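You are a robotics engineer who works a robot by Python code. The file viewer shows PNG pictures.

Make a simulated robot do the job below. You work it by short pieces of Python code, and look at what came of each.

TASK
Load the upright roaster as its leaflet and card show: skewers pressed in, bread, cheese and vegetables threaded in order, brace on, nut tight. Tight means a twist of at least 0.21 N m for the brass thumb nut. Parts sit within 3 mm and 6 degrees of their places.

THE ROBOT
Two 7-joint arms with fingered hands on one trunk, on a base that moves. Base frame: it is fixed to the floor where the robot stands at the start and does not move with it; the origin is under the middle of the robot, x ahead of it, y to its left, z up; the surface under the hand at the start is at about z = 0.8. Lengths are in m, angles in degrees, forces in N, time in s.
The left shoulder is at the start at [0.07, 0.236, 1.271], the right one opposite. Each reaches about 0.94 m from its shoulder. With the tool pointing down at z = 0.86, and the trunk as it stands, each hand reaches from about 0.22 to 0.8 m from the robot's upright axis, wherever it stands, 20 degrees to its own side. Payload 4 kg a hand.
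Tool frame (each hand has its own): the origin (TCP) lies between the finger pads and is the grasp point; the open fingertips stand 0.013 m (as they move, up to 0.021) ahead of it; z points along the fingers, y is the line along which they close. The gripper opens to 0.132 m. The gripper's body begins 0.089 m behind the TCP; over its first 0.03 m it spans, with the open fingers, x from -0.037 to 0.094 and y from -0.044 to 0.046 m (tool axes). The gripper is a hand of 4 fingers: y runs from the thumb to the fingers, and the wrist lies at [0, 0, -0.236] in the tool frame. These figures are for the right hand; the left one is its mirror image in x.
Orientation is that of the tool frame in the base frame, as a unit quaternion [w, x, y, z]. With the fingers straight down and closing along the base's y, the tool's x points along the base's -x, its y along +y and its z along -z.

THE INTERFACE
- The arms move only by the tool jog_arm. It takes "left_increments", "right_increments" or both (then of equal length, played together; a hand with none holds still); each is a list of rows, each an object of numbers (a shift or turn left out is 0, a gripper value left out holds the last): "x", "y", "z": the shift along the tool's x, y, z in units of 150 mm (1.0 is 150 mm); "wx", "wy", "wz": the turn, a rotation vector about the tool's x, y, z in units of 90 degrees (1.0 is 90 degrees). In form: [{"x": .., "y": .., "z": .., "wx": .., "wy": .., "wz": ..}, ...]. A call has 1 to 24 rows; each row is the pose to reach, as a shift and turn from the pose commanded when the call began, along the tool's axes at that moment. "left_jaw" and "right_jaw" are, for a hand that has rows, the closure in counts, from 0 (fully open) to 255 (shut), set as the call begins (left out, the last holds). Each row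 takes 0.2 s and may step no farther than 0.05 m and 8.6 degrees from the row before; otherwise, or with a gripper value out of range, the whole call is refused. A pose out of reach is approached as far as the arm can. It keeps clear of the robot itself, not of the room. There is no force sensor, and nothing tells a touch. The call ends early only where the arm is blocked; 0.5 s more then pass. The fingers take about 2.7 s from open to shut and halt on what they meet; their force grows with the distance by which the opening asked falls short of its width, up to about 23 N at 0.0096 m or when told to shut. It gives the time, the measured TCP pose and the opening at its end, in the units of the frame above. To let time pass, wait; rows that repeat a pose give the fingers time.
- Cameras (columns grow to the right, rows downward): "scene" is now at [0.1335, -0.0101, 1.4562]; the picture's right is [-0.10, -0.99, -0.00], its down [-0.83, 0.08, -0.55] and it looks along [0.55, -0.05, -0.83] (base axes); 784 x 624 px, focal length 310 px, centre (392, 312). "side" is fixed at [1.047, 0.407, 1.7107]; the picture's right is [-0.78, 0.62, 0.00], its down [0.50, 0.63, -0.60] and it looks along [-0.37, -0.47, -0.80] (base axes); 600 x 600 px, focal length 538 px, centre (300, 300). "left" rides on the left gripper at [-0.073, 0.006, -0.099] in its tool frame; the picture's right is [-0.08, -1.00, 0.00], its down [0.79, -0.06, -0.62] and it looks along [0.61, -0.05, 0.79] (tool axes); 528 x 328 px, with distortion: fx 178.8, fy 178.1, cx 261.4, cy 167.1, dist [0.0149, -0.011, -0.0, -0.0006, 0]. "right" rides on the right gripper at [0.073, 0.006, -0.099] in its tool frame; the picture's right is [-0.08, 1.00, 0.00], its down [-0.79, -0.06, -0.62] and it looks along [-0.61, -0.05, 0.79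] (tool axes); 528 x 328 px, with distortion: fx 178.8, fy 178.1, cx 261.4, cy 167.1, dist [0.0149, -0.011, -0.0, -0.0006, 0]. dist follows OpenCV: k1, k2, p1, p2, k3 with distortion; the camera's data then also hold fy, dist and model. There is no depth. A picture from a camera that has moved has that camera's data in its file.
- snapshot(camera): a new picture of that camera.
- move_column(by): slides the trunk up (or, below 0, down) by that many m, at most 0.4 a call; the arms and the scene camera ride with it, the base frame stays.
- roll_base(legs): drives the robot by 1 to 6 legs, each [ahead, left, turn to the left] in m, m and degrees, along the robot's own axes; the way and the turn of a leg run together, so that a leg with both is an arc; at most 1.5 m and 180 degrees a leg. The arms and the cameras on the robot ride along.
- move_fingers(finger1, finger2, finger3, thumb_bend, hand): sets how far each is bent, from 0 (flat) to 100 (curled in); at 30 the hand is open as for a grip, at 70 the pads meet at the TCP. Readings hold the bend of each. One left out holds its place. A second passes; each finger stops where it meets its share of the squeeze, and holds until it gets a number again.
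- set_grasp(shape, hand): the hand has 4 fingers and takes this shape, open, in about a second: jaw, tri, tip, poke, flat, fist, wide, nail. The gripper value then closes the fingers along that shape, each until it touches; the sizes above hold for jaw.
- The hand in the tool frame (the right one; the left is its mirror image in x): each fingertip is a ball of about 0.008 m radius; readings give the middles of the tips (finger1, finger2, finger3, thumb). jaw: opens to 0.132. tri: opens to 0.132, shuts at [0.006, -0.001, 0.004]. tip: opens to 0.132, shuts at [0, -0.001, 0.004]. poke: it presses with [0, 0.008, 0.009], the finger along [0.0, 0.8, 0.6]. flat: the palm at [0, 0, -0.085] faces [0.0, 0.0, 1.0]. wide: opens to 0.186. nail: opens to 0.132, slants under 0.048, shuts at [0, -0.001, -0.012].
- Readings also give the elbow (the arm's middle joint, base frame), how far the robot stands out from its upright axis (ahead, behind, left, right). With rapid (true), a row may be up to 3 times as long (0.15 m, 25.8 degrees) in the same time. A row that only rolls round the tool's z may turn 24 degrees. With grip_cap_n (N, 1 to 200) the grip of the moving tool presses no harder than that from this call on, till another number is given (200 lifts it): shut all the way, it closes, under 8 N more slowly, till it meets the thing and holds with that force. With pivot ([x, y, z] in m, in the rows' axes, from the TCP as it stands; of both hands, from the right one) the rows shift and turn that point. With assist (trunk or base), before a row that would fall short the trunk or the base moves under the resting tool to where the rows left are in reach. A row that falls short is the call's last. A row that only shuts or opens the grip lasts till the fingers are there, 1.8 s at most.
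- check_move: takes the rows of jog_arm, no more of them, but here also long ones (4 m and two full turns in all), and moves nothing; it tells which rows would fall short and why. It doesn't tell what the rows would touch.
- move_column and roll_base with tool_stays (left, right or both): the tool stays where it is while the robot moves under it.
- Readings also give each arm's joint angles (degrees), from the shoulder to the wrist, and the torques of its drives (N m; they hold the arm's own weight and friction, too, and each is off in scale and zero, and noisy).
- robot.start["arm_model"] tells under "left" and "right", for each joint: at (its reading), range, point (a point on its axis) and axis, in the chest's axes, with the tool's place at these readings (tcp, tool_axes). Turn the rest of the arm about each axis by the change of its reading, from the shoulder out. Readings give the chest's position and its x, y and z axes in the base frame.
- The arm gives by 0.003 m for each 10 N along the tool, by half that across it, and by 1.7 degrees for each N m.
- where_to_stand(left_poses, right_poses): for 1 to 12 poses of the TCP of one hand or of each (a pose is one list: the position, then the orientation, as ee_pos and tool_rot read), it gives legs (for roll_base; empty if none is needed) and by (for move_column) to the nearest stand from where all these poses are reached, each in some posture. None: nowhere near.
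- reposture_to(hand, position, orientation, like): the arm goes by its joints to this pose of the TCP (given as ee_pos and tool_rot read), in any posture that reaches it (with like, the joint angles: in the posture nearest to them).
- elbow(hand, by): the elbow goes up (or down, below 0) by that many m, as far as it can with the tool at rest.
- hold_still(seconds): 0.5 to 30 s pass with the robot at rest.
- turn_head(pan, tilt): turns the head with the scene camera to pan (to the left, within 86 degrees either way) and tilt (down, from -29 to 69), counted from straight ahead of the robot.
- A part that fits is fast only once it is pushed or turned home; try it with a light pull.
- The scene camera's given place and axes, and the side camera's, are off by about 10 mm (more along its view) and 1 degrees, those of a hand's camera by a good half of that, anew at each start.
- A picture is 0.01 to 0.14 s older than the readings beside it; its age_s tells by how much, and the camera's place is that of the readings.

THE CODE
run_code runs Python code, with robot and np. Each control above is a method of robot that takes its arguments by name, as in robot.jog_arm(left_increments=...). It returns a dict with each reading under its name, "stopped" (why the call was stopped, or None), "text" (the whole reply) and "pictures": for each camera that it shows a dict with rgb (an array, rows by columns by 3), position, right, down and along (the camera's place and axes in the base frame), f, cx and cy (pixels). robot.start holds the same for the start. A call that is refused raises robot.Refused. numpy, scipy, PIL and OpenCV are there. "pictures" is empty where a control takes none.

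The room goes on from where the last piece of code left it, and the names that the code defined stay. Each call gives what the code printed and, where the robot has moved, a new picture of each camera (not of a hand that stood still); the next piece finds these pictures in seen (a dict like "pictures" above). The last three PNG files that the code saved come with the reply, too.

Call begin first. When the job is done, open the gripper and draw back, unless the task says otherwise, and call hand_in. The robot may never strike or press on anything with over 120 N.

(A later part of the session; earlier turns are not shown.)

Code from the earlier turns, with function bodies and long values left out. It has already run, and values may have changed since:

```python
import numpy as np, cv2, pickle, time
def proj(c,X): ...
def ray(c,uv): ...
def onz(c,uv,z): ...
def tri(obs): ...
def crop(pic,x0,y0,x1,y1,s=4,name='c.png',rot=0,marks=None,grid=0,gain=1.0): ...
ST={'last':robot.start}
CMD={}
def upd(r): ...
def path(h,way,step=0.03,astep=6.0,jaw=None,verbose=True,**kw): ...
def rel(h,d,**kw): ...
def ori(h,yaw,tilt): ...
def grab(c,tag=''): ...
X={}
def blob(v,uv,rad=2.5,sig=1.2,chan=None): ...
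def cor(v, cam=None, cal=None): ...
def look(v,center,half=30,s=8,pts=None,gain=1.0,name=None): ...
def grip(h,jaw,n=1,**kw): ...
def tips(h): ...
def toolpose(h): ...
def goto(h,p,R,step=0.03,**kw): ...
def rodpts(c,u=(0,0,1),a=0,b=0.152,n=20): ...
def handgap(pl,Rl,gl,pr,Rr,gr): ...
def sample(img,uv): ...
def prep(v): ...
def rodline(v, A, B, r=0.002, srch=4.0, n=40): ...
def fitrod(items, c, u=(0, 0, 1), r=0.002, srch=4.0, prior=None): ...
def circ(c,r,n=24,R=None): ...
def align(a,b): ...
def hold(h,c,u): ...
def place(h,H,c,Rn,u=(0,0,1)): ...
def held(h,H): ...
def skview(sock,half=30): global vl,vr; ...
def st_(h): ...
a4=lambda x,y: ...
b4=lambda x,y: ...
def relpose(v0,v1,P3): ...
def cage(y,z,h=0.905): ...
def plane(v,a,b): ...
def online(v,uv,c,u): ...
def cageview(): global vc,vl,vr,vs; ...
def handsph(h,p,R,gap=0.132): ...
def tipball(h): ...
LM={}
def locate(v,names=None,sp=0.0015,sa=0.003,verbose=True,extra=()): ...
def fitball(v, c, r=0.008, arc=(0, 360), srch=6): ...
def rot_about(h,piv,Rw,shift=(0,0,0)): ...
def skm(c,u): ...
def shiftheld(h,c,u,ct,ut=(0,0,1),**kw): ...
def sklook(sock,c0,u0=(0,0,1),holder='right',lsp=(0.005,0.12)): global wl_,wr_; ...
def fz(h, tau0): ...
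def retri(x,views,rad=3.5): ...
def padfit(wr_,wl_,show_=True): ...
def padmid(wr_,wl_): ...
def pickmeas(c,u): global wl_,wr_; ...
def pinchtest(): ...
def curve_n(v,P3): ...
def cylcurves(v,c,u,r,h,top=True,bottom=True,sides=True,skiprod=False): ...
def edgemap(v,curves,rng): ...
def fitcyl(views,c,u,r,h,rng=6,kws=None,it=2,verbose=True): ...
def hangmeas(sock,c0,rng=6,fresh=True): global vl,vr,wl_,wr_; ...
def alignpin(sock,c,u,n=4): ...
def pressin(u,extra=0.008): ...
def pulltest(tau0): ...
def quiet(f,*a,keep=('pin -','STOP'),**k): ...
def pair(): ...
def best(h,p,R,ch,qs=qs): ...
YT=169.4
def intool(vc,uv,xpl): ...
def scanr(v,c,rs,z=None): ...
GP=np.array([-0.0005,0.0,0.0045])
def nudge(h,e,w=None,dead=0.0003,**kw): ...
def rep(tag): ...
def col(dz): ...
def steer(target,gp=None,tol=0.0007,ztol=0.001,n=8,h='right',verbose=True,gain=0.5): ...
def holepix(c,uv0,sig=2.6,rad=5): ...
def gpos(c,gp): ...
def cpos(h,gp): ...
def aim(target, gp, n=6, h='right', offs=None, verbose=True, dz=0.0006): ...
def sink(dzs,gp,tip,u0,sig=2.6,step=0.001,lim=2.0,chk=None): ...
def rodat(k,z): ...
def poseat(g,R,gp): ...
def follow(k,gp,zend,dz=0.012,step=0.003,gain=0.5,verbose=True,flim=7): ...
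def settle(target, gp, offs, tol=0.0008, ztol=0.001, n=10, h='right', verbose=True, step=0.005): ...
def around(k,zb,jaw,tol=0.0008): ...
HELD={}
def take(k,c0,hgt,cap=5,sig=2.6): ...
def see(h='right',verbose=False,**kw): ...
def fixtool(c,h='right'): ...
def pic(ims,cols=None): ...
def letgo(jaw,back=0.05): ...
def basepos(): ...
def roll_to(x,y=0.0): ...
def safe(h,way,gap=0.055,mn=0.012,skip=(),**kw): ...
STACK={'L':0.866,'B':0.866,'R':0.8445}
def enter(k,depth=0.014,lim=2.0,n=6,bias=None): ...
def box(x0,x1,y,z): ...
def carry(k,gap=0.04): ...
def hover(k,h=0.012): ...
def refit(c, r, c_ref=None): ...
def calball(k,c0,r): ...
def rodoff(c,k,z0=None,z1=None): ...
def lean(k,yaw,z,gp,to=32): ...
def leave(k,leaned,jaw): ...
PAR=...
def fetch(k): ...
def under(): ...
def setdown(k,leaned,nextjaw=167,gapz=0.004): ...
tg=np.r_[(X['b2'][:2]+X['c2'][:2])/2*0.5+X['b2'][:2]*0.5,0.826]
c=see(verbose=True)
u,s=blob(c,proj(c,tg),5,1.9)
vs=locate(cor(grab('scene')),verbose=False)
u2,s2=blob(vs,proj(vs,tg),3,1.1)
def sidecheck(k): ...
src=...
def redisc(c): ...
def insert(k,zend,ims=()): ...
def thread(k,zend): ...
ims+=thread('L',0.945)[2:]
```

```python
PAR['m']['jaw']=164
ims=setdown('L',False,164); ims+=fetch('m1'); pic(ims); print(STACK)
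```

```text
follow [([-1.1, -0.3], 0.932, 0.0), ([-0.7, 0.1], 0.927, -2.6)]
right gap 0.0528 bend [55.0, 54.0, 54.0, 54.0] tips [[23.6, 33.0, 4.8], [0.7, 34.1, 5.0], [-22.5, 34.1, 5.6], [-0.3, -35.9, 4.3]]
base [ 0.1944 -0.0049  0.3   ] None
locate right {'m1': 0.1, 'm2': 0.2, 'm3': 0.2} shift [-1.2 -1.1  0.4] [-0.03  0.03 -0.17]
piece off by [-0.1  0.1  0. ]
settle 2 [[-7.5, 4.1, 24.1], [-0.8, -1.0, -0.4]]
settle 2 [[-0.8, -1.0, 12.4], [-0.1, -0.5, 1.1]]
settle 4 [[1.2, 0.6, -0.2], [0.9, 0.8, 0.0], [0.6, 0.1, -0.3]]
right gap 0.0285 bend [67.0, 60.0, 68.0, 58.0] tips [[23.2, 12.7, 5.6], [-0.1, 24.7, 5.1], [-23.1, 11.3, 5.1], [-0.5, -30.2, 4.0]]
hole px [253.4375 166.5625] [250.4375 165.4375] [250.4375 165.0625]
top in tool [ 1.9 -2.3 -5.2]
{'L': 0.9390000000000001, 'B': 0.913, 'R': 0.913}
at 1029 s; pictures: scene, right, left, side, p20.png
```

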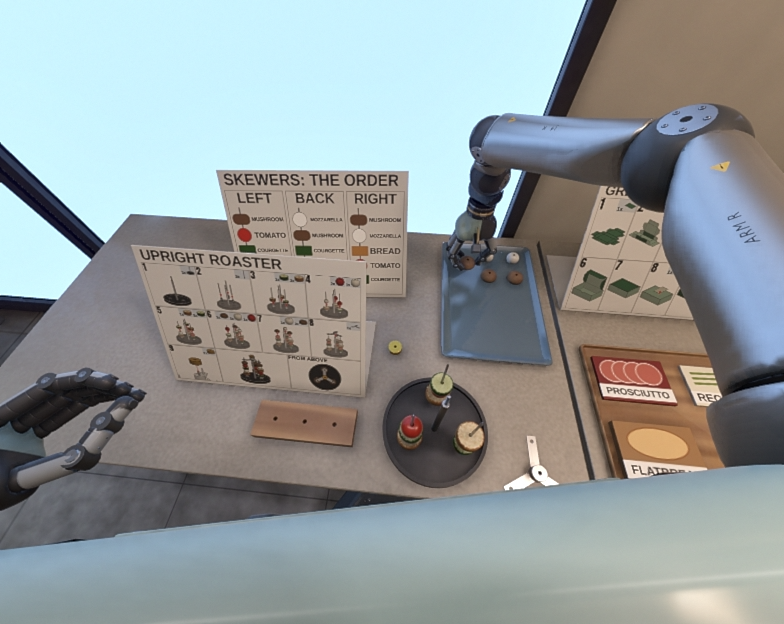

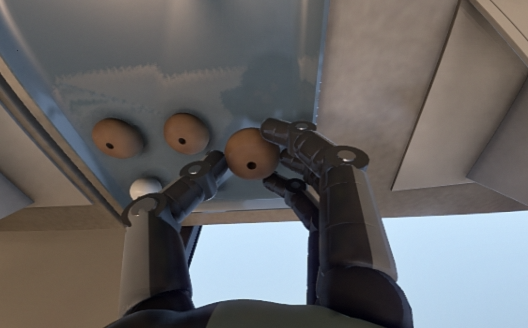

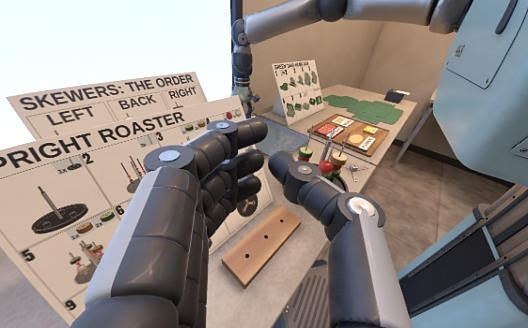

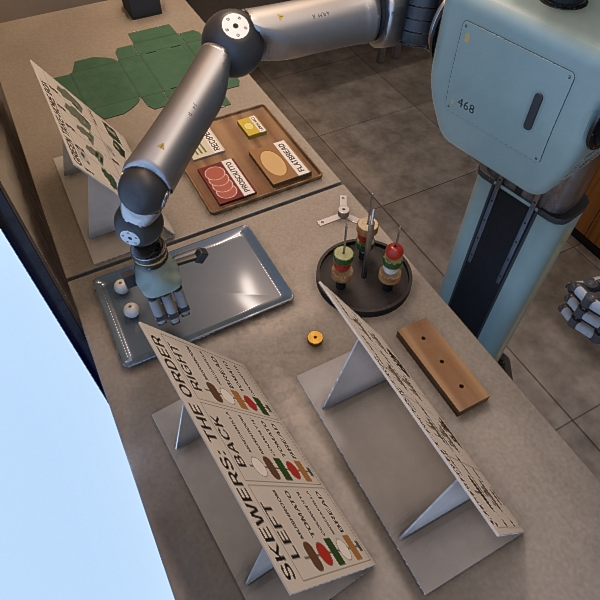

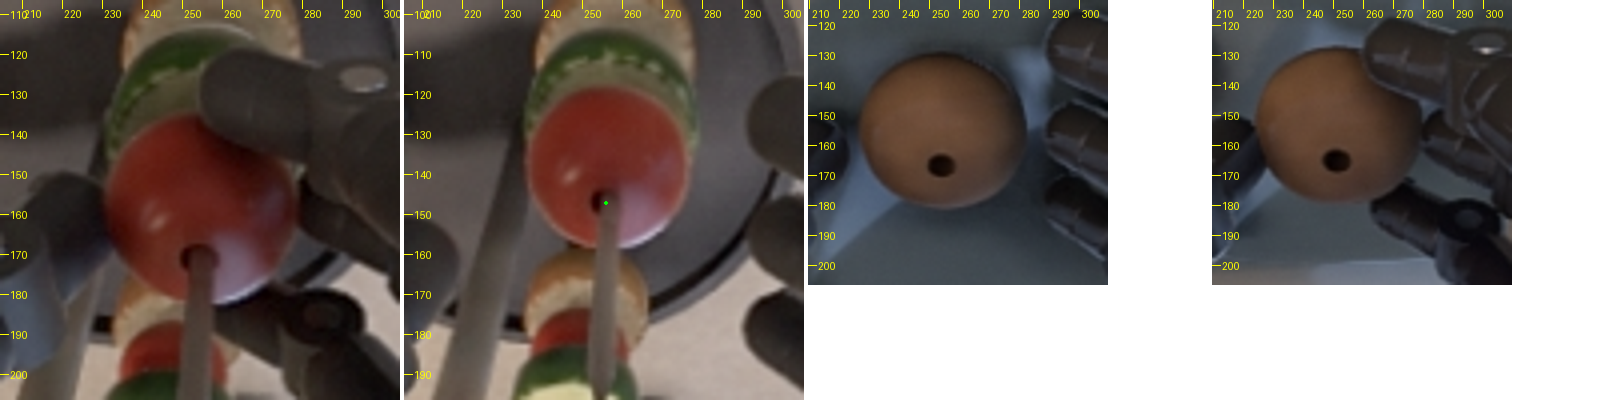

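```python
rel('right',[0,0,-0.035],step=0.008,verbose=False); ims=[]
for i in range(3):
    c=see(); u,s=blob(c,HELD['px'],5,2.6); print(ST['last']['time_s'],u); tips('right'); ims.append(crop(c,215,115,295,195,4,None,grid=10))
    if i<2:
        for j in range(2): rel('right',[0,0,0.02],step=0.02,verbose=False); rel('right',[0,0,-0.02],step=0.02,verbose=False)
        upd(robot.hold_still(seconds=8))
ims.append(look(c,X['m3']-[0,0,0.01],40,4,pts=[np.r_[X['m3'][:2],z] for z in (0.806,0.816,0.826)]+list(circ(np.r_[X['m3'][:2],0.816],0.02)),gain=1.4))
pic(ims)
```

```text
1030.2 [250.5625 165.0625]
right gap 0.0275 bend [67.0, 60.0, 68.0, 58.0] tips [[23.2, 12.7, 5.6], [-0.1, 24.7, 5.1], [-22.9, 10.4, 5.8], [-0.5, -30.2, 4.0]]
1041.1 [250.4375 164.1875]
right gap 0.0275 bend [67.0, 60.0, 68.0, 58.0] tips [[22.6, 12.6, 5.3], [-0.2, 24.2, 4.7], [-22.9, 10.4, 5.8], [-0.5, -30.2, 4.0]]
1051.8 [250.6875 160.3125]
right gap 0.014 bend [71.0, 64.0, 73.0, 63.0] tips [[22.7, 6.8, 5.1], [0.5, 16.8, 5.0], [-23.1, 2.0, 4.5], [0.6, -20.0, 3.5]]
at 1052 s; pictures: scene, right, side, p21.png
```

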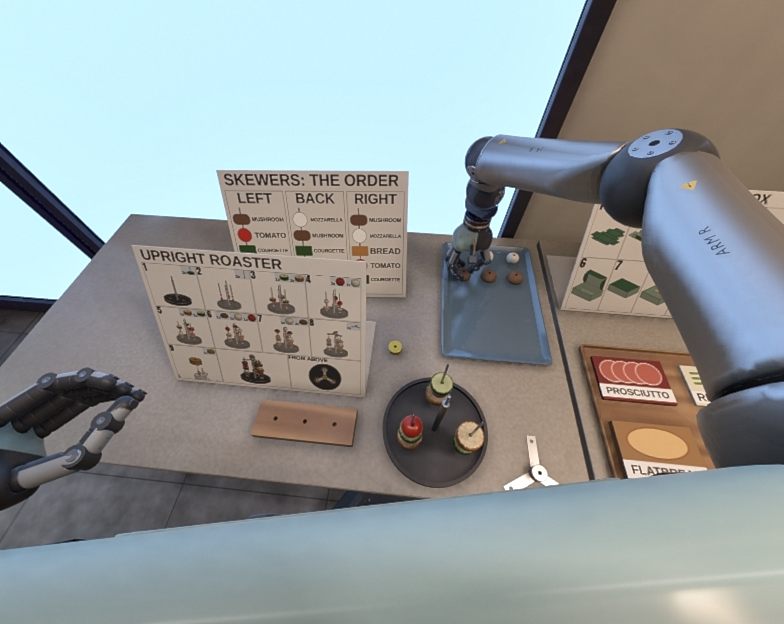

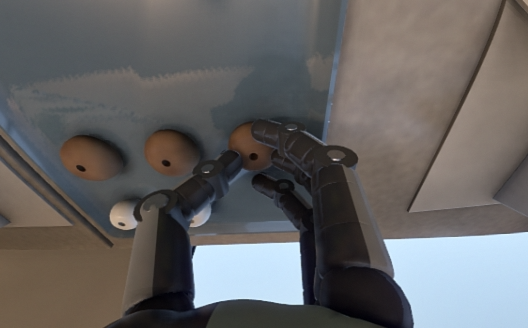

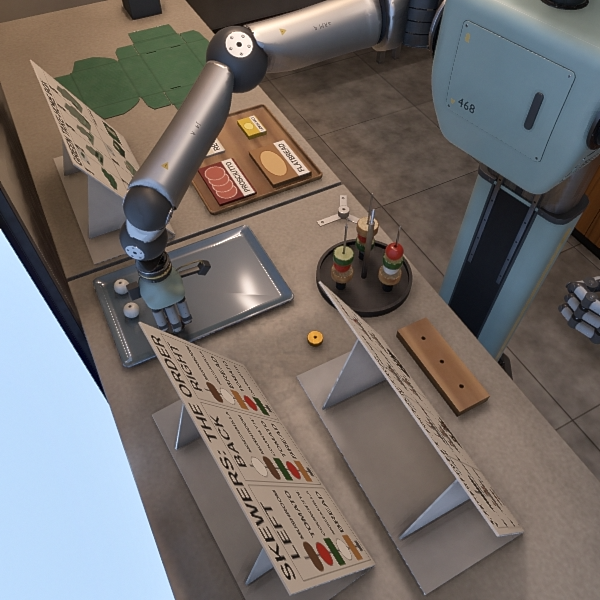

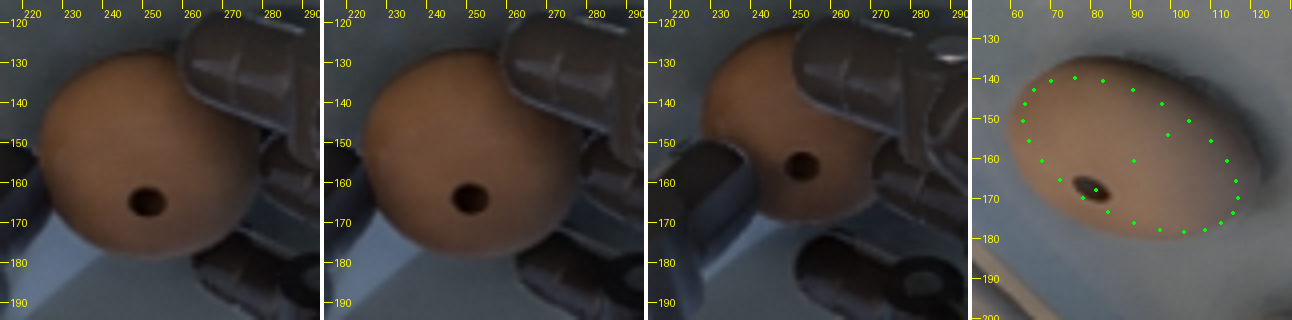

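```python
grip('right',160,grip_cap_n=5); grip('right',160); tips('right')
MV=[see()]; rel('right',[0,0,0.045],step=0.01,verbose=False); MV.append(see(verbose=True))
g=CMD['right'][0].copy()
safe('right',[(g+[-0.07,-0.05,0.0],ori('right',YT,-25))],gap=0.05); MV.append(see(verbose=True))
vd=locate(cor(grab('side'))); vs=locate(cor(grab('scene')))
def silh(v,c,a,b,n=40):
    S_=np.array([a,a,b]); o=(v['position']-c)/S_; D=np.linalg.norm(o); d=o/D; e1=np.cross(d,[0.3,0.2,1]); e1/=np.linalg.norm(e1); e2=np.cross(d,e1)
    t=np.linspace(0,2*np.pi,n,endpoint=False); return c+(d/D+np.sqrt(1-1/D**2)*(np.cos(t)[:,None]*e1+np.sin(t)[:,None]*e2))*S_
def escore(v,P):
    U,N=curve_n(v,P); img=prep(v); return np.sqrt(np.minimum(np.linalg.norm(sample(img,U+0.6*N)-sample(img,U-0.6*N),axis=-1),0.6)).mean()
from scipy.optimize import minimize
for k in ('m2','m3'):
    VV=[MV[1],MV[2],vd,vs]; best_=None
    for z0 in (0.813,0.816):
        f=lambda x:-sum(escore(v,silh(v,np.r_[X[k][:2],0]+x[:3]*1e-3,x[3]*1e-3,x[4]*1e-3)) for v in VV)
        x0=np.array([0,0,z0*1e3,20,13]); s=minimize(f,x0,method='Nelder-Mead',options=dict(initial_simplex=np.vstack([x0,x0+np.eye(5)]),xatol=0.02,fatol=1e-4))
        if best_ is None or s.fun<best_.fun: best_=s
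    x=best_.x; print(k,x.round(1),round(best_.fun,2))
pic([look(v,X['m3']-[0,0,0.01],h_,320//(2*h_),pts=silh(v,np.r_[X['m3'][:2],0]+x[:3]*1e-3,x[3]*1e-3,x[4]*1e-3),gain=1.5) for v,h_ in zip(VV,(40,32,16,16))])
```

```text
right gap 0.0494 bend [55.0, 55.0, 55.0, 55.0] tips [[23.0, 33.2, 5.6], [0.5, 32.5, 4.8], [-23.5, 31.8, 4.4], [-0.5, -35.4, 2.6]]
locate right {'m2': 0.2, 'm3': 0.2, 'z3': 0.6} shift [-1.5 -1.1  1. ] [-0.04  0.06  0.06]
locate right {'m2': 0.3, 'm3': 0.1, 'z2': 0.2} shift [-0.7 -0.2  1.1] [-0.06 -0.06 -0.02]
locate side {'m2': 0.1, 'm3': 0.1, 'z2': 0.0, 'z3': 0.1, 'nut': 0.1, 'brace': 0.1, 'hB': 0.3, 'hR': 0.2, 'k0': 0.1, 'k1': 0.2, 'k2': 0.2} shift [-0.3  0.2  0.1] [ 0.   -0.    0.02]
locate scene {'nut': 0.1, 'brace': 0.5, 'hL': 0.8, 'hB': 0.2, 'k0': 0.1, 'k1': 0.0, 'k2': 0.1} shift [-0.1 -0.1 -0.1] [-0.03  0.06  0.  ]
m2 [ -0.6   0.4 814.1  21.4  14.1] -2.09
m3 [  0.1   0.7 814.2  21.4  14.7] -2.0
at 1056 s; pictures: scene, right, left, side, p22.png
```

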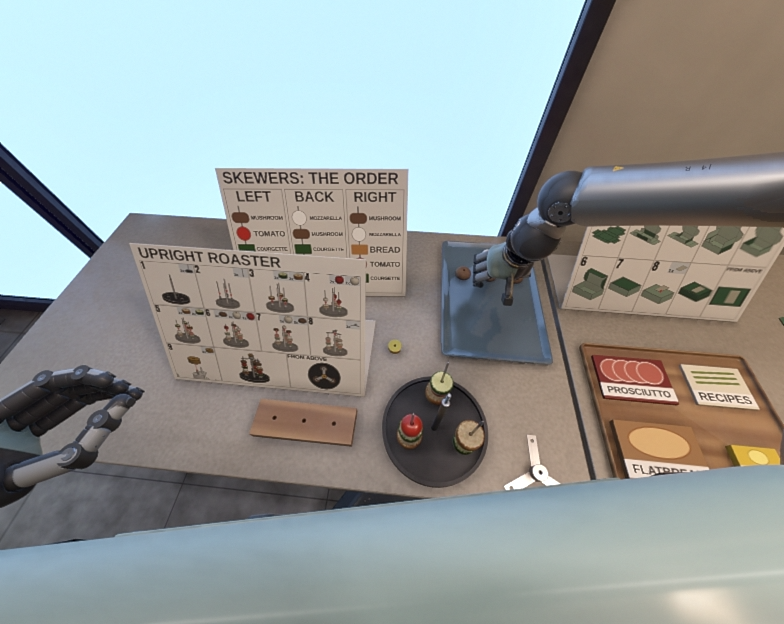

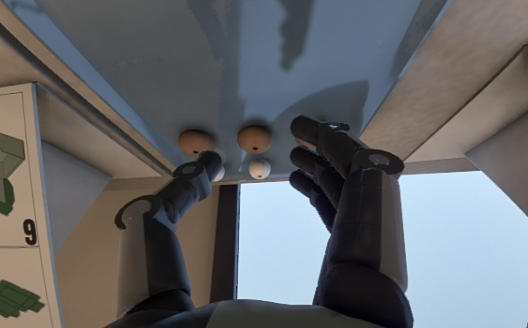

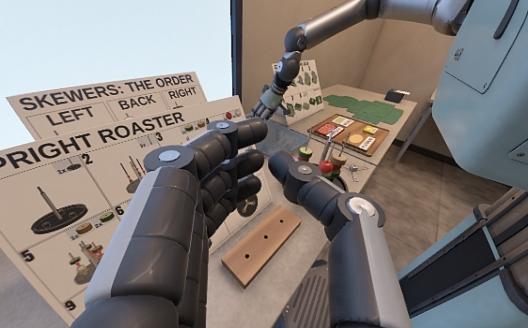

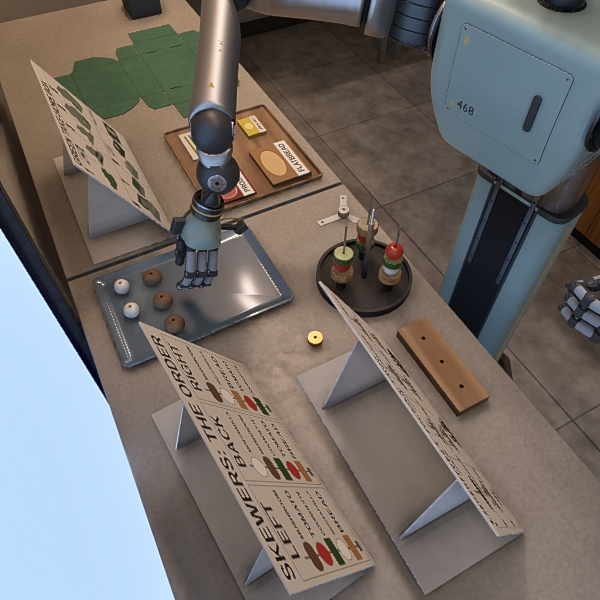

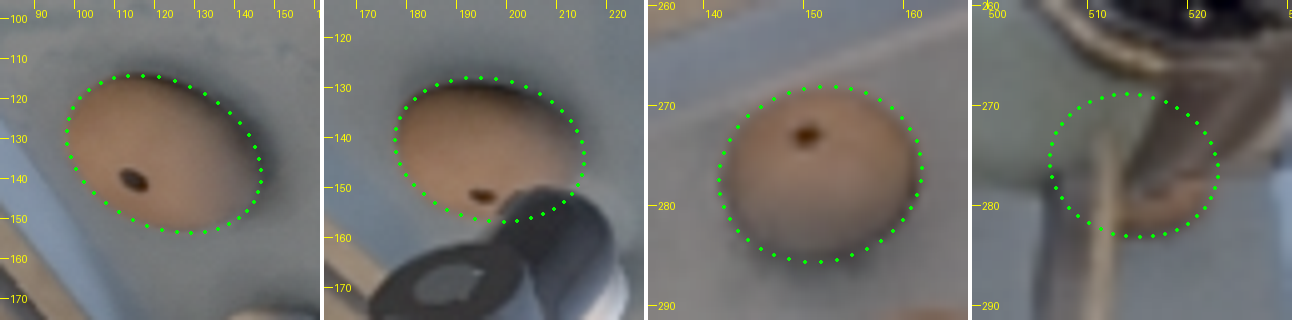

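```python
u,s=blob(vd,proj(vd,X['m1']),4,1.2); u2,s2=blob(MV[1],proj(MV[1],X['m1']),7,1.9); x,res=tri([(vd,u),(MV[1],u2)]); print(x,res,(x-X['m1'])*1e3)
X['m1']=onz(MV[1],u2,0.826); LM['m1']=X['m1']; print(X['m1'])
src='''
def around_low(k,zb,jaw):
    tg=X[k]; grip('right',jaw,grip_cap_n=5); offs=[]; z1=tg[2]+0.016
    c,e=settle(np.r_[tg[:2],z1],GP,offs,tol=0.0012,ztol=0.003,n=5,step=0.012,verbose=False); assert np.abs(e[:2]).max()<0.003
    c,e=settle(np.r_[tg[:2],0.829],GP,offs,tol=0.002,ztol=0.003,n=3,step=0.004,verbose=False); assert np.abs(e[:2]).max()<0.003
    c,e=settle(np.r_[tg[:2],0.818],GP,offs,tol=0.001,ztol=0.001,n=4,step=0.004,verbose=False); assert np.abs(e[:2]).max()<0.003
    bz=np.mean(offs[-4:],0)[2]; tau0=np.array(ST['last']['right_joint torques']); log=[]
    for i in range(10):
        m=np.mean(offs[-5:],0); m[2]=bz
        d=np.r_[tg[:2],zb]-m-cpos('right',GP)+[0,0,0.0002*(-1)**i]
        rel('right',d,step=0.0015,verbose=False); c=see(); offs.append(gpos(c,GP)-cpos('right',GP)); e=gpos(c,GP)-np.r_[tg[:2],zb]
        F=fz('right',tau0); log.append(((e*1e3).round(1).tolist(),float(F[2])))
        if F[2]>8 or (np.abs(e[:2]).max()<0.001 and -0.0012<e[2]<0.0005): break
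    print('low',log); return c
def creep(n=2,t=8):
    for i in range(n+1):
        c=see(); u,s=blob(c,HELD['px'],5,2.6); print(ST['last']['time_s'],u,np.round(np.array(ST['last']['right_fingertips'])[:,1]*1e3,1))
        if i<n:
            rel('right',[0,0,0.02],step=0.02,verbose=False); rel('right',[0,0,-0.02],step=0.02,verbose=False); upd(robot.hold_still(seconds=t))
    return c
'''
open('lib10.py','a').write(src); exec(src)
k='m2'; HELD.clear()
safe('right',[(np.r_[X[k][:2],0.875],ori('right',YT,0))],gap=0.045,jaw=161,grip_cap_n=5)
c0=around_low(k,0.8130,161); cs=take(k,c0,0.022,cap=5)
rel('right',[0,0,-0.035],step=0.008,verbose=False); c=creep(3)
pic([crop(x,215,115,295,195,4,None,grid=10) for x in (cs[0],cs[2],c)])
```

```text
[ 0.8561 -0.2452  0.8263] [[0.2, 0.1], [-0.2, 0.3]] [-1.8217 -1.1749 -0.032 ]
[ 0.8559 -0.2449  0.826 ]
low [([0.1, 0.1, 3.1], 7.1), ([0.5, 0.2, 2.6], 5.1), ([0.1, 0.3, 3.0], 5.9), ([0.2, 0.1, 2.9], 5.5), ([0.3, -0.1, 2.9], 6.4), ([0.3, -0.2, 2.8], 5.5), ([3.0, 2.5, 3.3], 7.1), ([0.2, -0.2, 3.1], 3.8), ([0.1, -0.3, 3.2], 6.9), ([-0.6, -0.7, 3.4], 7.5)]
right gap 0.028 bend [71.0, 59.0, 64.0, 58.0] tips [[23.2, 5.3, 5.5], [-0.1, 27.2, 4.8], [-22.8, 18.1, 4.9], [0.1, -29.4, 3.6]]
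hole px [254.6875 167.6875] [253.6875 171.4375] [253.1875 170.6875]
top in tool [-3.3 -0.9 -5.3]
1073.4 [252.8125 170.4375] [  4.6  27.2  18.1 -29.4]
1082.7 None [  1.4  22.   12.1 -22.3]
1092.5 None [  1.7  10.    1.6 -11.6]
1101.7 None [ 1.7  7.4  1.6 -7.6]
at 1102 s; pictures: scene, right, left, side, p23.png
```

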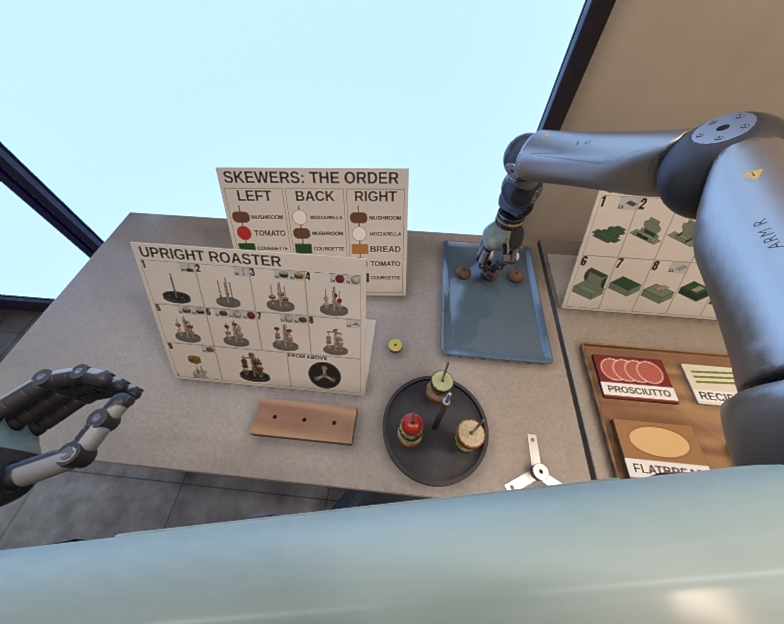

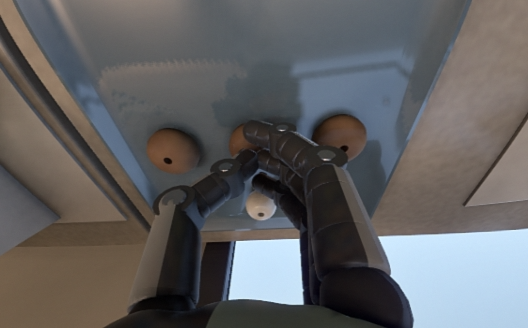

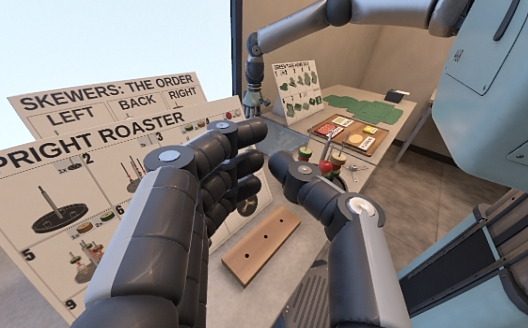

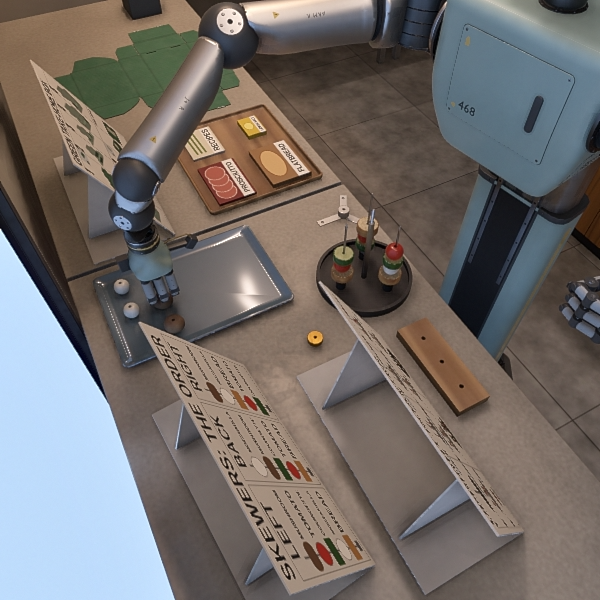

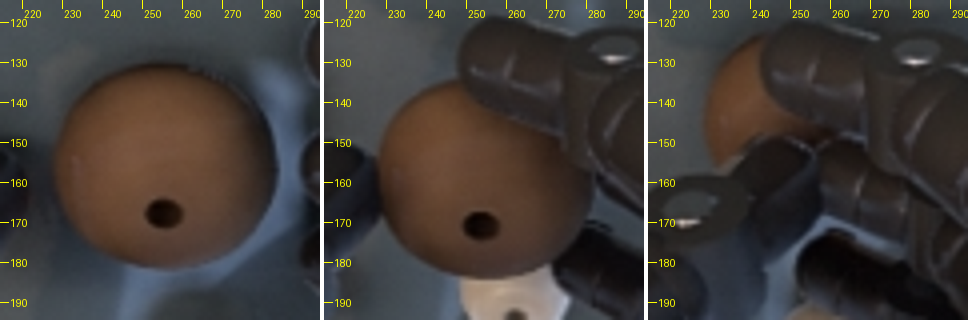

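```python
rel('right',[0,0,0.06],step=0.01,verbose=False)
upd(robot.set_grasp(shape='nail',hand='right')); tips('right')
ims=[]
for j in (150,165,180):
    grip('right',j,grip_cap_n=10); grip('right',j); print(j); tips('right'); c=see(); ims.append(crop(c,140,90,400,260,2,None,grid=20,gain=1.5))
vd=locate(cor(grab('side')),verbose=False); c=see(verbose=True)
u,s=blob(vd,proj(vd,X['m2']),5,1.2); u2,s2=blob(c,proj(c,X['m2']),8,1.9); print(u,u2)
if u2 is not None: print(onz(c,u2,0.826),X['m2'])
pic(ims)
```

```text
right gap 0.1318 bend [3.0, 32.0, 11.0, 33.0] tips [[22.9, 99.8, -9.9], [-0.1, 68.9, 7.2], [-22.8, 93.0, -5.0], [0.2, -67.1, 7.0]]
150
right gap 0.0543 bend [1.0, 56.0, 2.0, 42.0] tips [[22.7, 103.3, -12.8], [0.8, 34.5, -6.6], [-22.3, 101.1, -9.9], [-0.3, -37.4, -7.4]]
165
right gap 0.048 bend [1.0, 59.0, 1.0, 42.0] tips [[23.2, 101.6, -11.6], [0.0, 30.8, -11.8], [-23.5, 102.3, -12.4], [0.2, -32.8, -11.6]]
180
right gap 0.039 bend [1.0, 62.0, 1.0, 45.0] tips [[23.2, 101.6, -11.6], [-0.2, 27.3, -11.4], [-23.5, 102.3, -12.4], [0.8, -30.5, -11.7]]
locate right {'m3': 0.2, 'z2': 0.2, 'm1': 0.2} shift [-2.3 -1.2  1.3] [-0.07  0.08  0.03]
[161.1875 295.6875] [256.5625 126.5625]
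[ 0.8438 -0.3134  0.826 ] [ 0.845  -0.3126  0.8261]
at 1110 s; pictures: scene, right, left, side, p24.png
```

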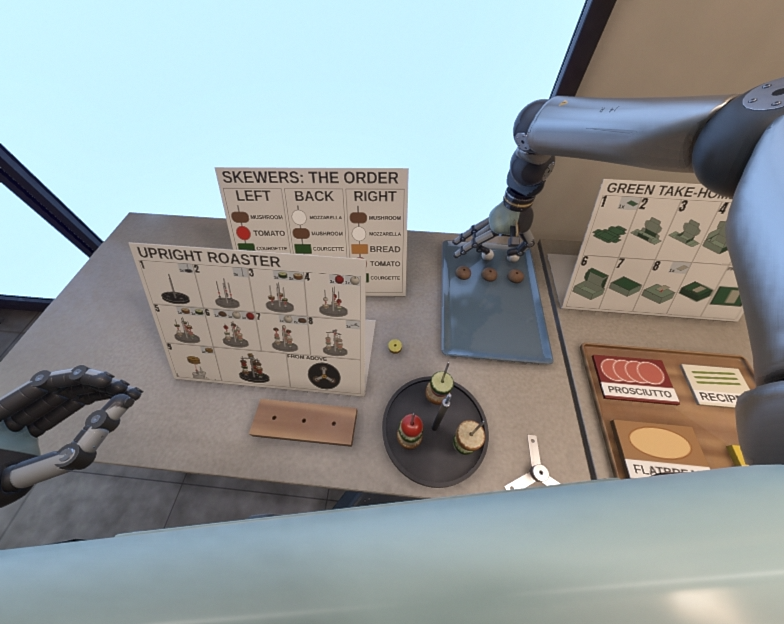

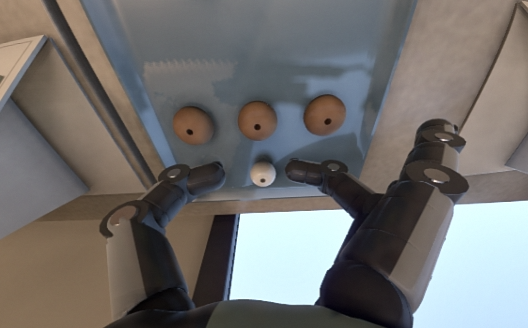

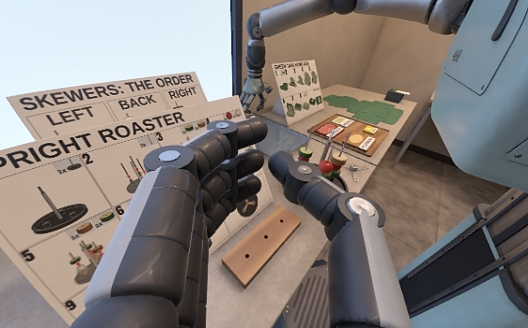

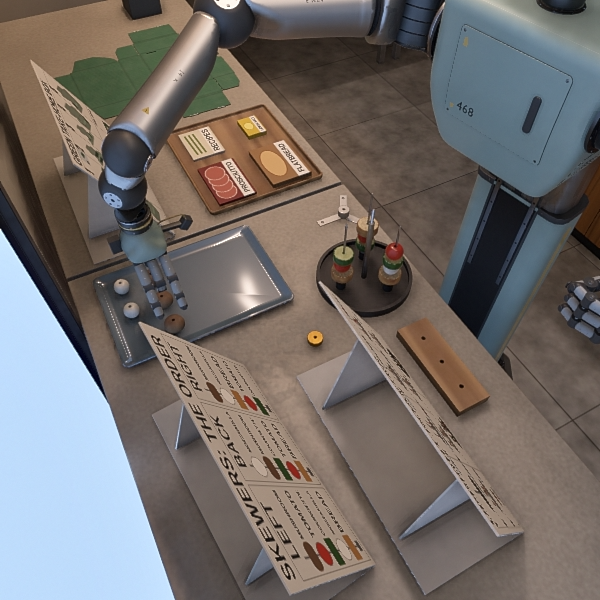

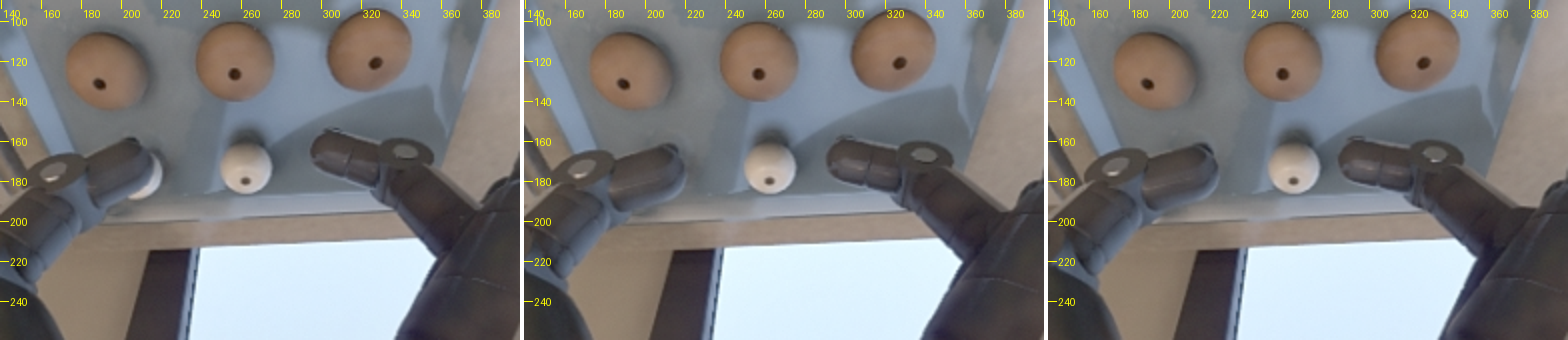

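```python
X['m2']=onz(c,u2,0.826); LM['m2']=X['m2']
upd(robot.set_grasp(shape='jaw',hand='right')); grip('right',161,grip_cap_n=10); grip('right',161); tips('right')
k='m2'; HELD.clear(); c0=around_low(k,0.8153,161)
def pinchfirst(cap,n=8):
    rel('right',[0,0,0],verbose=False,grip_cap_n=cap); prev=None
    for i in range(n):
        upd(robot.move_fingers(finger2=66,thumb_bend=66,hand='right')); y=np.array(ST['last']['right_fingertips'])[:,1]*1e3; w=y[1]-y[3]
        print('  pinch',y.round(1))
        if w<59.5 and prev is not None and abs(w-prev)<0.6: break
        prev=w
pinchfirst(2.5); c1=see(); u1,_=blob(c1,proj(c0,X[k]),7,2.6); print(proj(c0,X[k]),u1)
LM.pop(k); HELD.update(k=k,px=u1,sig=2.6)
rel('right',[0,0,0.008],step=0.002,verbose=False); c=creep(4)
pic([crop(x,215,115,295,195,4,None,grid=10) for x in (c0,c1,c)])
```

```text
right gap 0.0491 bend [55.0, 55.0, 55.0, 55.0] tips [[23.0, 32.5, 5.0], [0.0, 32.2, 4.7], [-23.9, 31.4, 5.3], [0.0, -33.8, 2.9]]
low [([0.3, -0.1, 1.0], 2.4), ([0.6, 0.5, 0.3], 5.2)]
  pinch [ 32.5  32.2  31.1 -32.6]
  pinch [ 32.5  32.2  31.1 -32.6]
  pinch [ 32.5  32.2  31.1 -31.9]
  pinch [ 32.5  32.2  31.1 -31.9]
  pinch [ 32.5  32.2  31.1 -31.9]
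  pinch [ 32.5  32.2  31.1 -31.9]
  pinch [ 32.5  32.2  31.1 -31.9]
  pinch [ 32.5  32.2  31.1 -31.9]
[252.8935 167.4351] [252.4375 167.5625]
1128.2 None [ 32.5  31.4  32.2 -31.9]
1137.4 None [ 32.5  31.4  32.2 -31.9]
1146.9 None [ 32.5  31.4  32.2 -31.9]
1156.0 None [ 32.5  31.4  32.2 -31.9]
1166.0 None [ 32.5  31.4  32.2 -31.9]
at 1166 s; pictures: scene, right, side, p25.png
```

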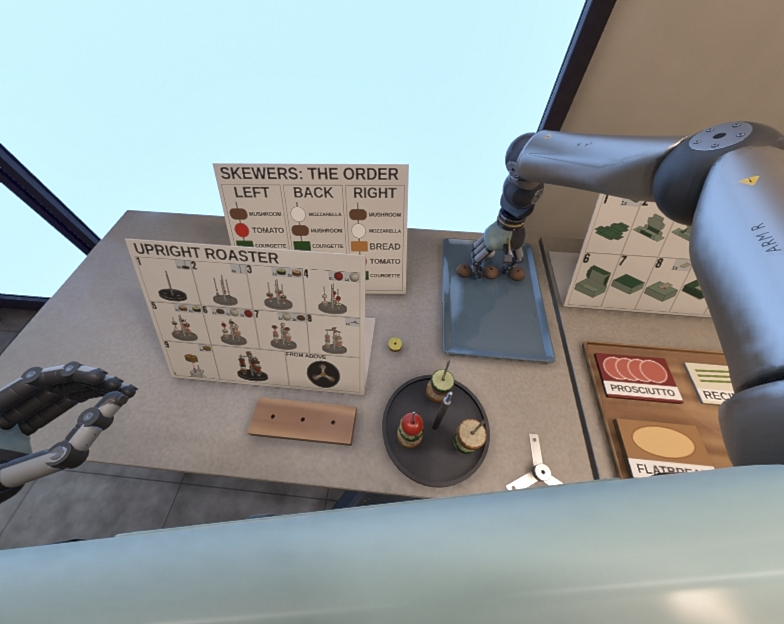

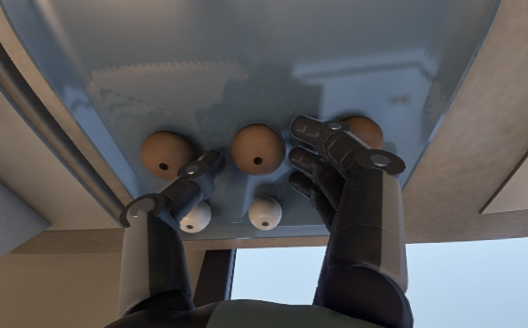

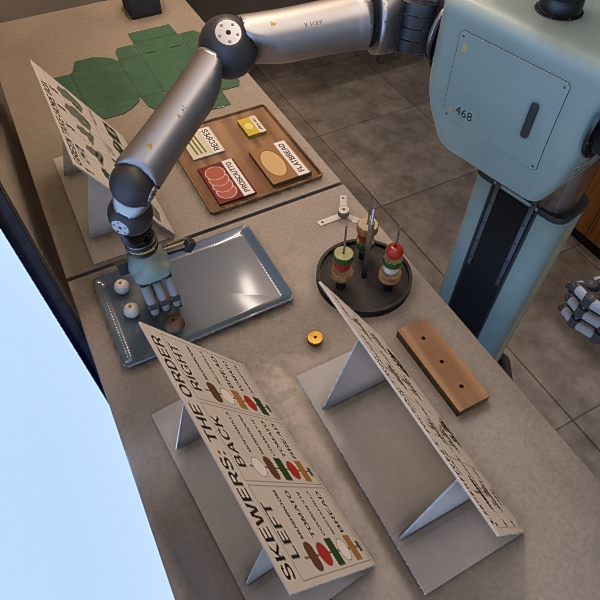

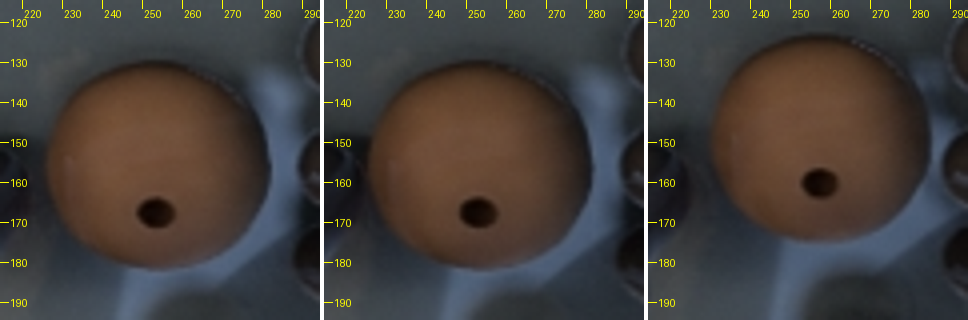

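```python
LM['m2']=X['m2']; k='m2'; HELD.clear()
grip('right',163,grip_cap_n=5); offs=[]
c,e=settle(np.r_[X[k][:2],0.822],GP,offs,tol=0.001,ztol=0.001,n=4,step=0.004)
c0,e=settle(np.r_[X[k][:2],0.8171],GP,offs,tol=0.0007,ztol=0.0006,n=14,step=0.002)
pinchfirst(5,5)
for i in range(4):
    grip('right',255,grip_cap_n=3.5); y=np.array(ST['last']['right_fingertips'])[:,1]*1e3; print(y.round(1))
    if max(y[0],y[2])<15.5: break
grip('right',255,grip_cap_n=2); tips('right')
c1=see(); u1,_=blob(c1,proj(c0,X[k]),7,2.6); print(proj(c0,X[k]),u1)
LM.pop(k); HELD.update(k=k,px=u1,sig=2.6)
rel('right',[0,0,0.008],step=0.002,verbose=False); c=creep(4)
pic([crop(x,215,115,295,195,4,None,grid=10) for x in (c0,c1,c)])
```

```text
settle 5 [[-0.5, 1.1, 1.2], [-0.0, 1.1, 0.6], [-0.5, 0.8, 1.2]]
settle 7 [[0.9, -0.6, 0.0], [0.8, 0.0, -0.1], [-0.2, -0.2, 0.3]]
  pinch [ 31.7  27.6  31.9 -27.4]
  pinch [ 31.7  28.9  31.9 -25.3]
  pinch [ 31.7  30.8  31.9 -21.9]
  pinch [ 31.7  31.8  31.9 -20.9]
[ 26.9  33.3  27.  -21. ]
[ 20.   34.1  21.2 -21. ]
[ 19.6  34.1  21.8 -20.7]
[ 19.6  33.   21.8 -20.1]
right gap 0.0268 bend [63.0, 55.0, 61.0, 64.0] tips [[22.8, 19.6, 5.0], [0.0, 33.0, 6.1], [-23.1, 21.8, 5.0], [-0.7, -20.1, 3.8]]
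[254.2944 166.5303] None
Traceback (most recent call last):
  File "code135", line 12, in <module>
    rel('right',[0,0,0.008],step=0.002,verbose=False); c=creep(4)
                                                         ~~~~~^^^
TypeError: 'NoneType' object is not subscriptable
at 1180 s; pictures: scene, right, side
```

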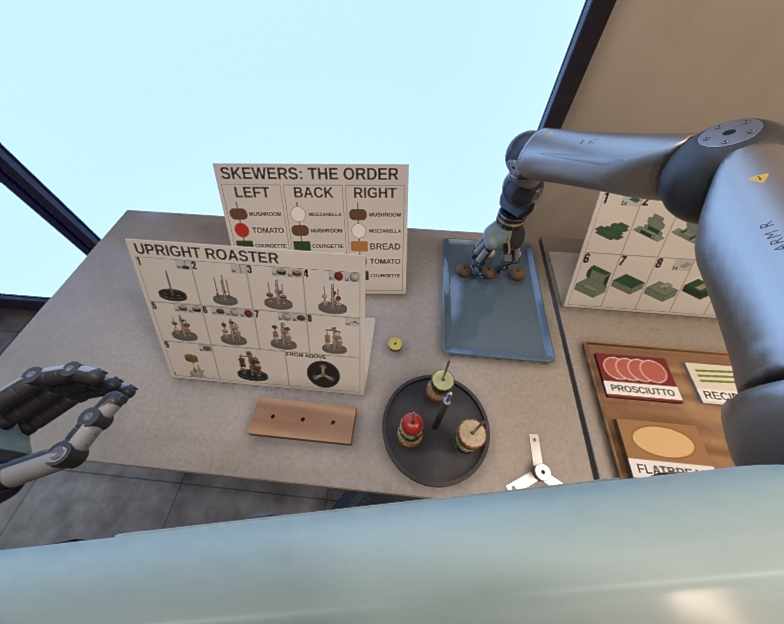

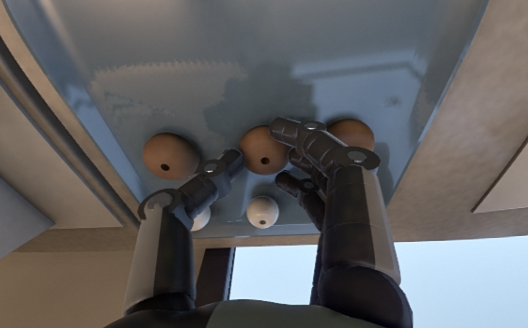

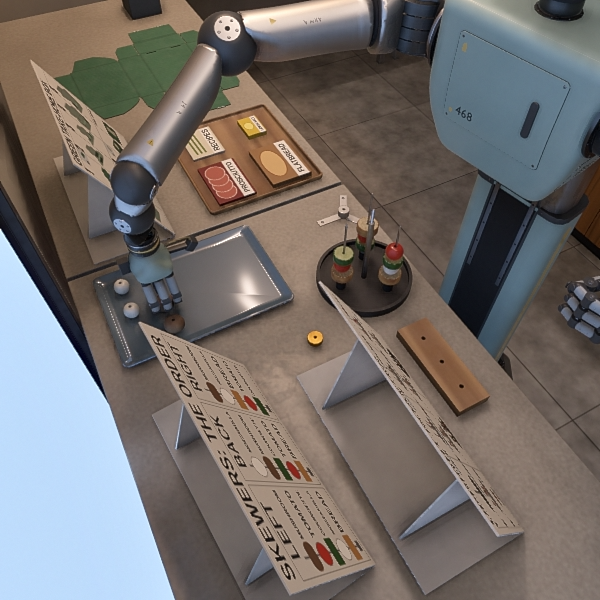

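```python
grip('right',158,grip_cap_n=8); grip('right',158); grip('right',158); tips('right')
rel('right',[-0.05,0,0.06],step=0.01,verbose=False) if False else (rel('right',[0,0,0.06],step=0.01,verbose=False),rel('right',[-0.055,0,0],step=0.02,verbose=False))
roll_to(0.25)
def relocate(k,rad=12):
    LM.pop(k,None); c=see(verbose=True); u,s=blob(c,proj(c,X[k]),rad,1.9); x=onz(c,u,X[k][2]); print(k,'moved',((x-X[k])*1e3).round(1),round(s,2)); X[k]=x; LM[k]=x; return c
c=relocate('m2'); print(ST['last']['chest position'])
pic([crop(c,140,60,400,230,3,None,marks=[proj(c,X[k]) for k in ('m1','m2','m3','z2','z3')],grid=20,gain=1.3)])
```

```text
right gap 0.0494 bend [55.0, 55.0, 55.0, 55.0] tips [[23.4, 32.6, 5.0], [-0.4, 33.2, 4.6], [-23.0, 33.0, 4.5], [-0.2, -34.5, 3.8]]
base [ 0.2549  0.0005 -0.1   ] None
locate right {'m3': 0.1, 'z2': 0.2, 'm1': 0.2} shift [-0.9 -1.4 -0.6] [-0.02  0.07 -0.09]
m2 moved [1.5 7.2 0. ] 0.39
[0.2553, 0.0053, 1.256]
at 1186 s; pictures: scene, right, left, side, p26.png
```

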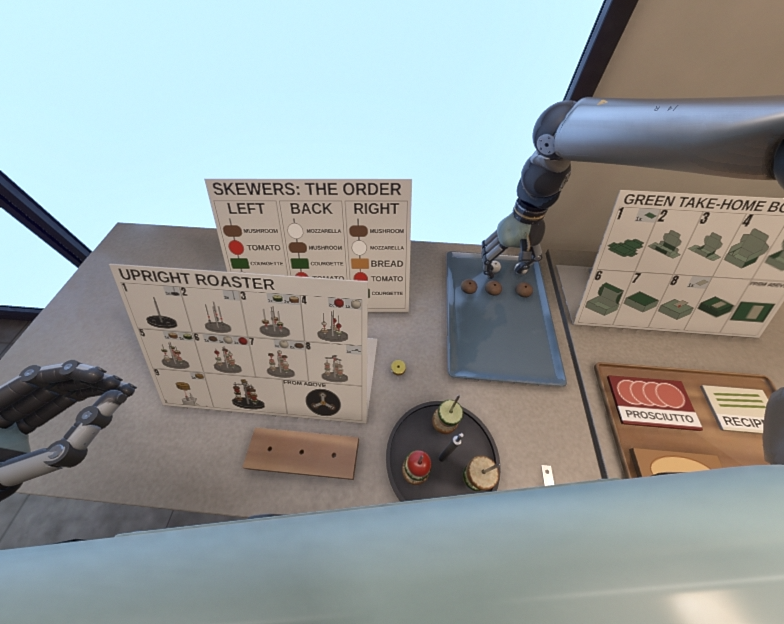

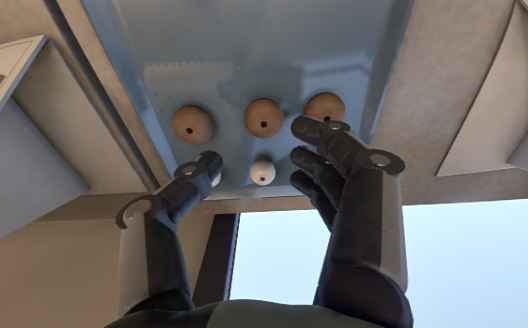

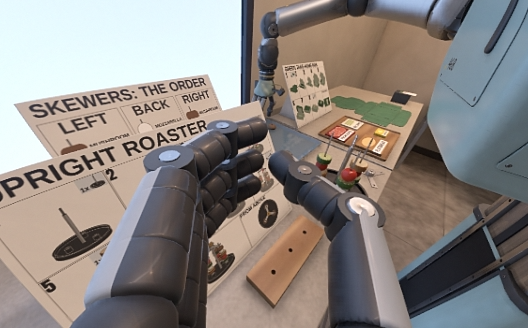

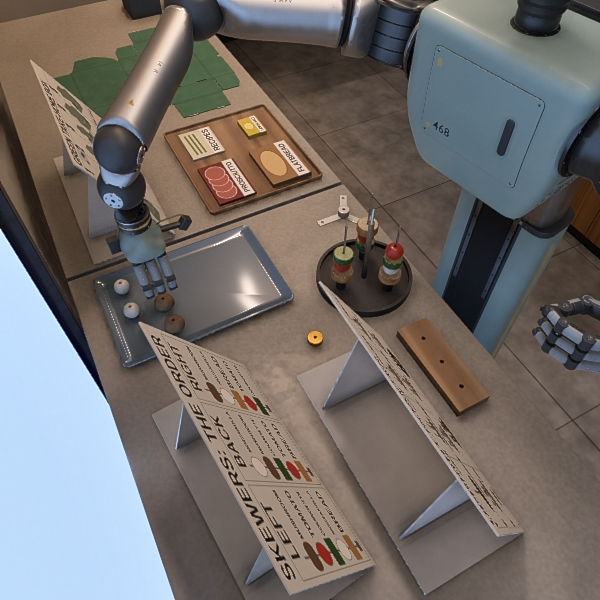

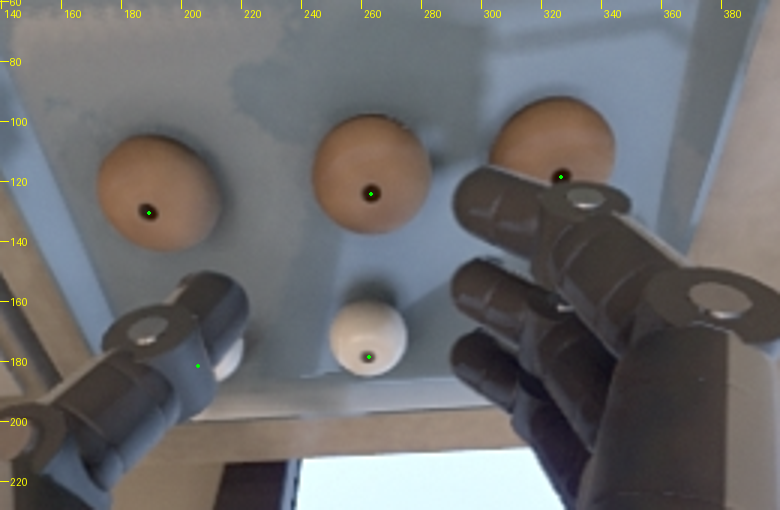

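```python
src='''
def perch(k,sup,yaw):
    HELD.clear()
    safe('right',[(np.r_[X[k][:2],0.885],ori('right',yaw,0))],gap=0.048,jaw=163,grip_cap_n=5,astep=8); grip('right',163); offs=[]
    c,e=settle(np.r_[X[k][:2],0.842],GP,offs,tol=0.0012,ztol=0.003,n=5,step=0.012,verbose=False); assert np.abs(e[:2]).max()<0.003
    c,e=settle(np.r_[X[k][:2],0.828],GP,offs,tol=0.002,ztol=0.003,n=3,step=0.004,verbose=False); assert np.abs(e[:2]).max()<0.003
    c0,e=settle(np.r_[X[k][:2],0.8171],GP,offs,tol=0.0007,ztol=0.0006,n=16,step=0.003); assert np.abs(e).max()<0.0015
    LM.pop(k,None); LMs=LM.pop(sup); u0,_=blob(c0,proj(c0,X[k]),5,2.6)
    for i in range(2): grip('right',255,grip_cap_n=5)
    grip('right',255,grip_cap_n=4); tips('right'); c1=see(); u1,_=blob(c1,u0,7,2.6); print('hole px',u0,u1)
    y=np.array(ST['last']['right_fingertips'])[:,1]
    if u1 is None or np.abs(u1-u0).max()>3.5 or y[1]-y[3]<0.054:
        grip('right',160,grip_cap_n=8); grip('right',160); rel('right',[0,0,0.06],step=0.01,verbose=False); LM[sup]=LMs; print('poor grip: let go again'); return None
    top=c0['tR'].T@(onz(c0,u1,X[k][2])-c0['tp']); t0=ST['last']['time_s']
    m=np.mean(offs[-5:],0); T=np.r_[X[sup][:2],X[k][2]+0.026]; p,R=CMD['right']; pt=T-m-R@top
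    path('right',[(p+[0,0,0.006],None,0.003),(p+[0,0,0.034],None,0.012),(pt+[0,0,0.008],None,0.02)],verbose=False)
    c2=see(); u2,_=blob(c2,u1,5,2.6); print('over support',((gpos(c2,top)-T)*1e3).round(1),u2)
    if u2 is None: LM[sup]=LMs; raise RuntimeError('mushroom lost')
    e=gpos(c2,top)-T-[0,0,0.008]; rel('right',[-0.6*e[0],-0.6*e[1],-0.007-0.5*e[2]],step=0.003,verbose=False)
    c3=see(); print('release at',((gpos(c3,top)-T)*1e3).round(1),'held for',round(ST['last']['time_s']-t0,1))
    grip('right',163,grip_cap_n=5); grip('right',163); tips('right'); c4=see(); HELD['sup']=LMs
    return [c0,c1,c2,c3,c4]
'''
open('lib10.py','a').write(src); exec(src)
cs=perch('m2','z2',259.4)
if cs: pic([crop(x,210,110,300,200,3,None,grid=10,gain=1.3) for x in cs]+[look(cor(grab('side')),X['z2'],22,6,gain=1.3)])
```

```text
settle 10 [[-0.1, 1.1, -0.5], [1.0, 1.4, -1.6], [0.6, -0.2, 0.2]]
right gap 0.0266 bend [70.0, 60.0, 67.0, 59.0] tips [[22.7, 8.1, 4.8], [0.7, 24.4, 5.3], [-23.2, 12.7, 4.8], [-0.9, -29.0, 3.9]]
hole px [255.3125 166.8125] [253.5625 167.5625]
poor grip: let go again
at 1203 s; pictures: scene, right, side
```

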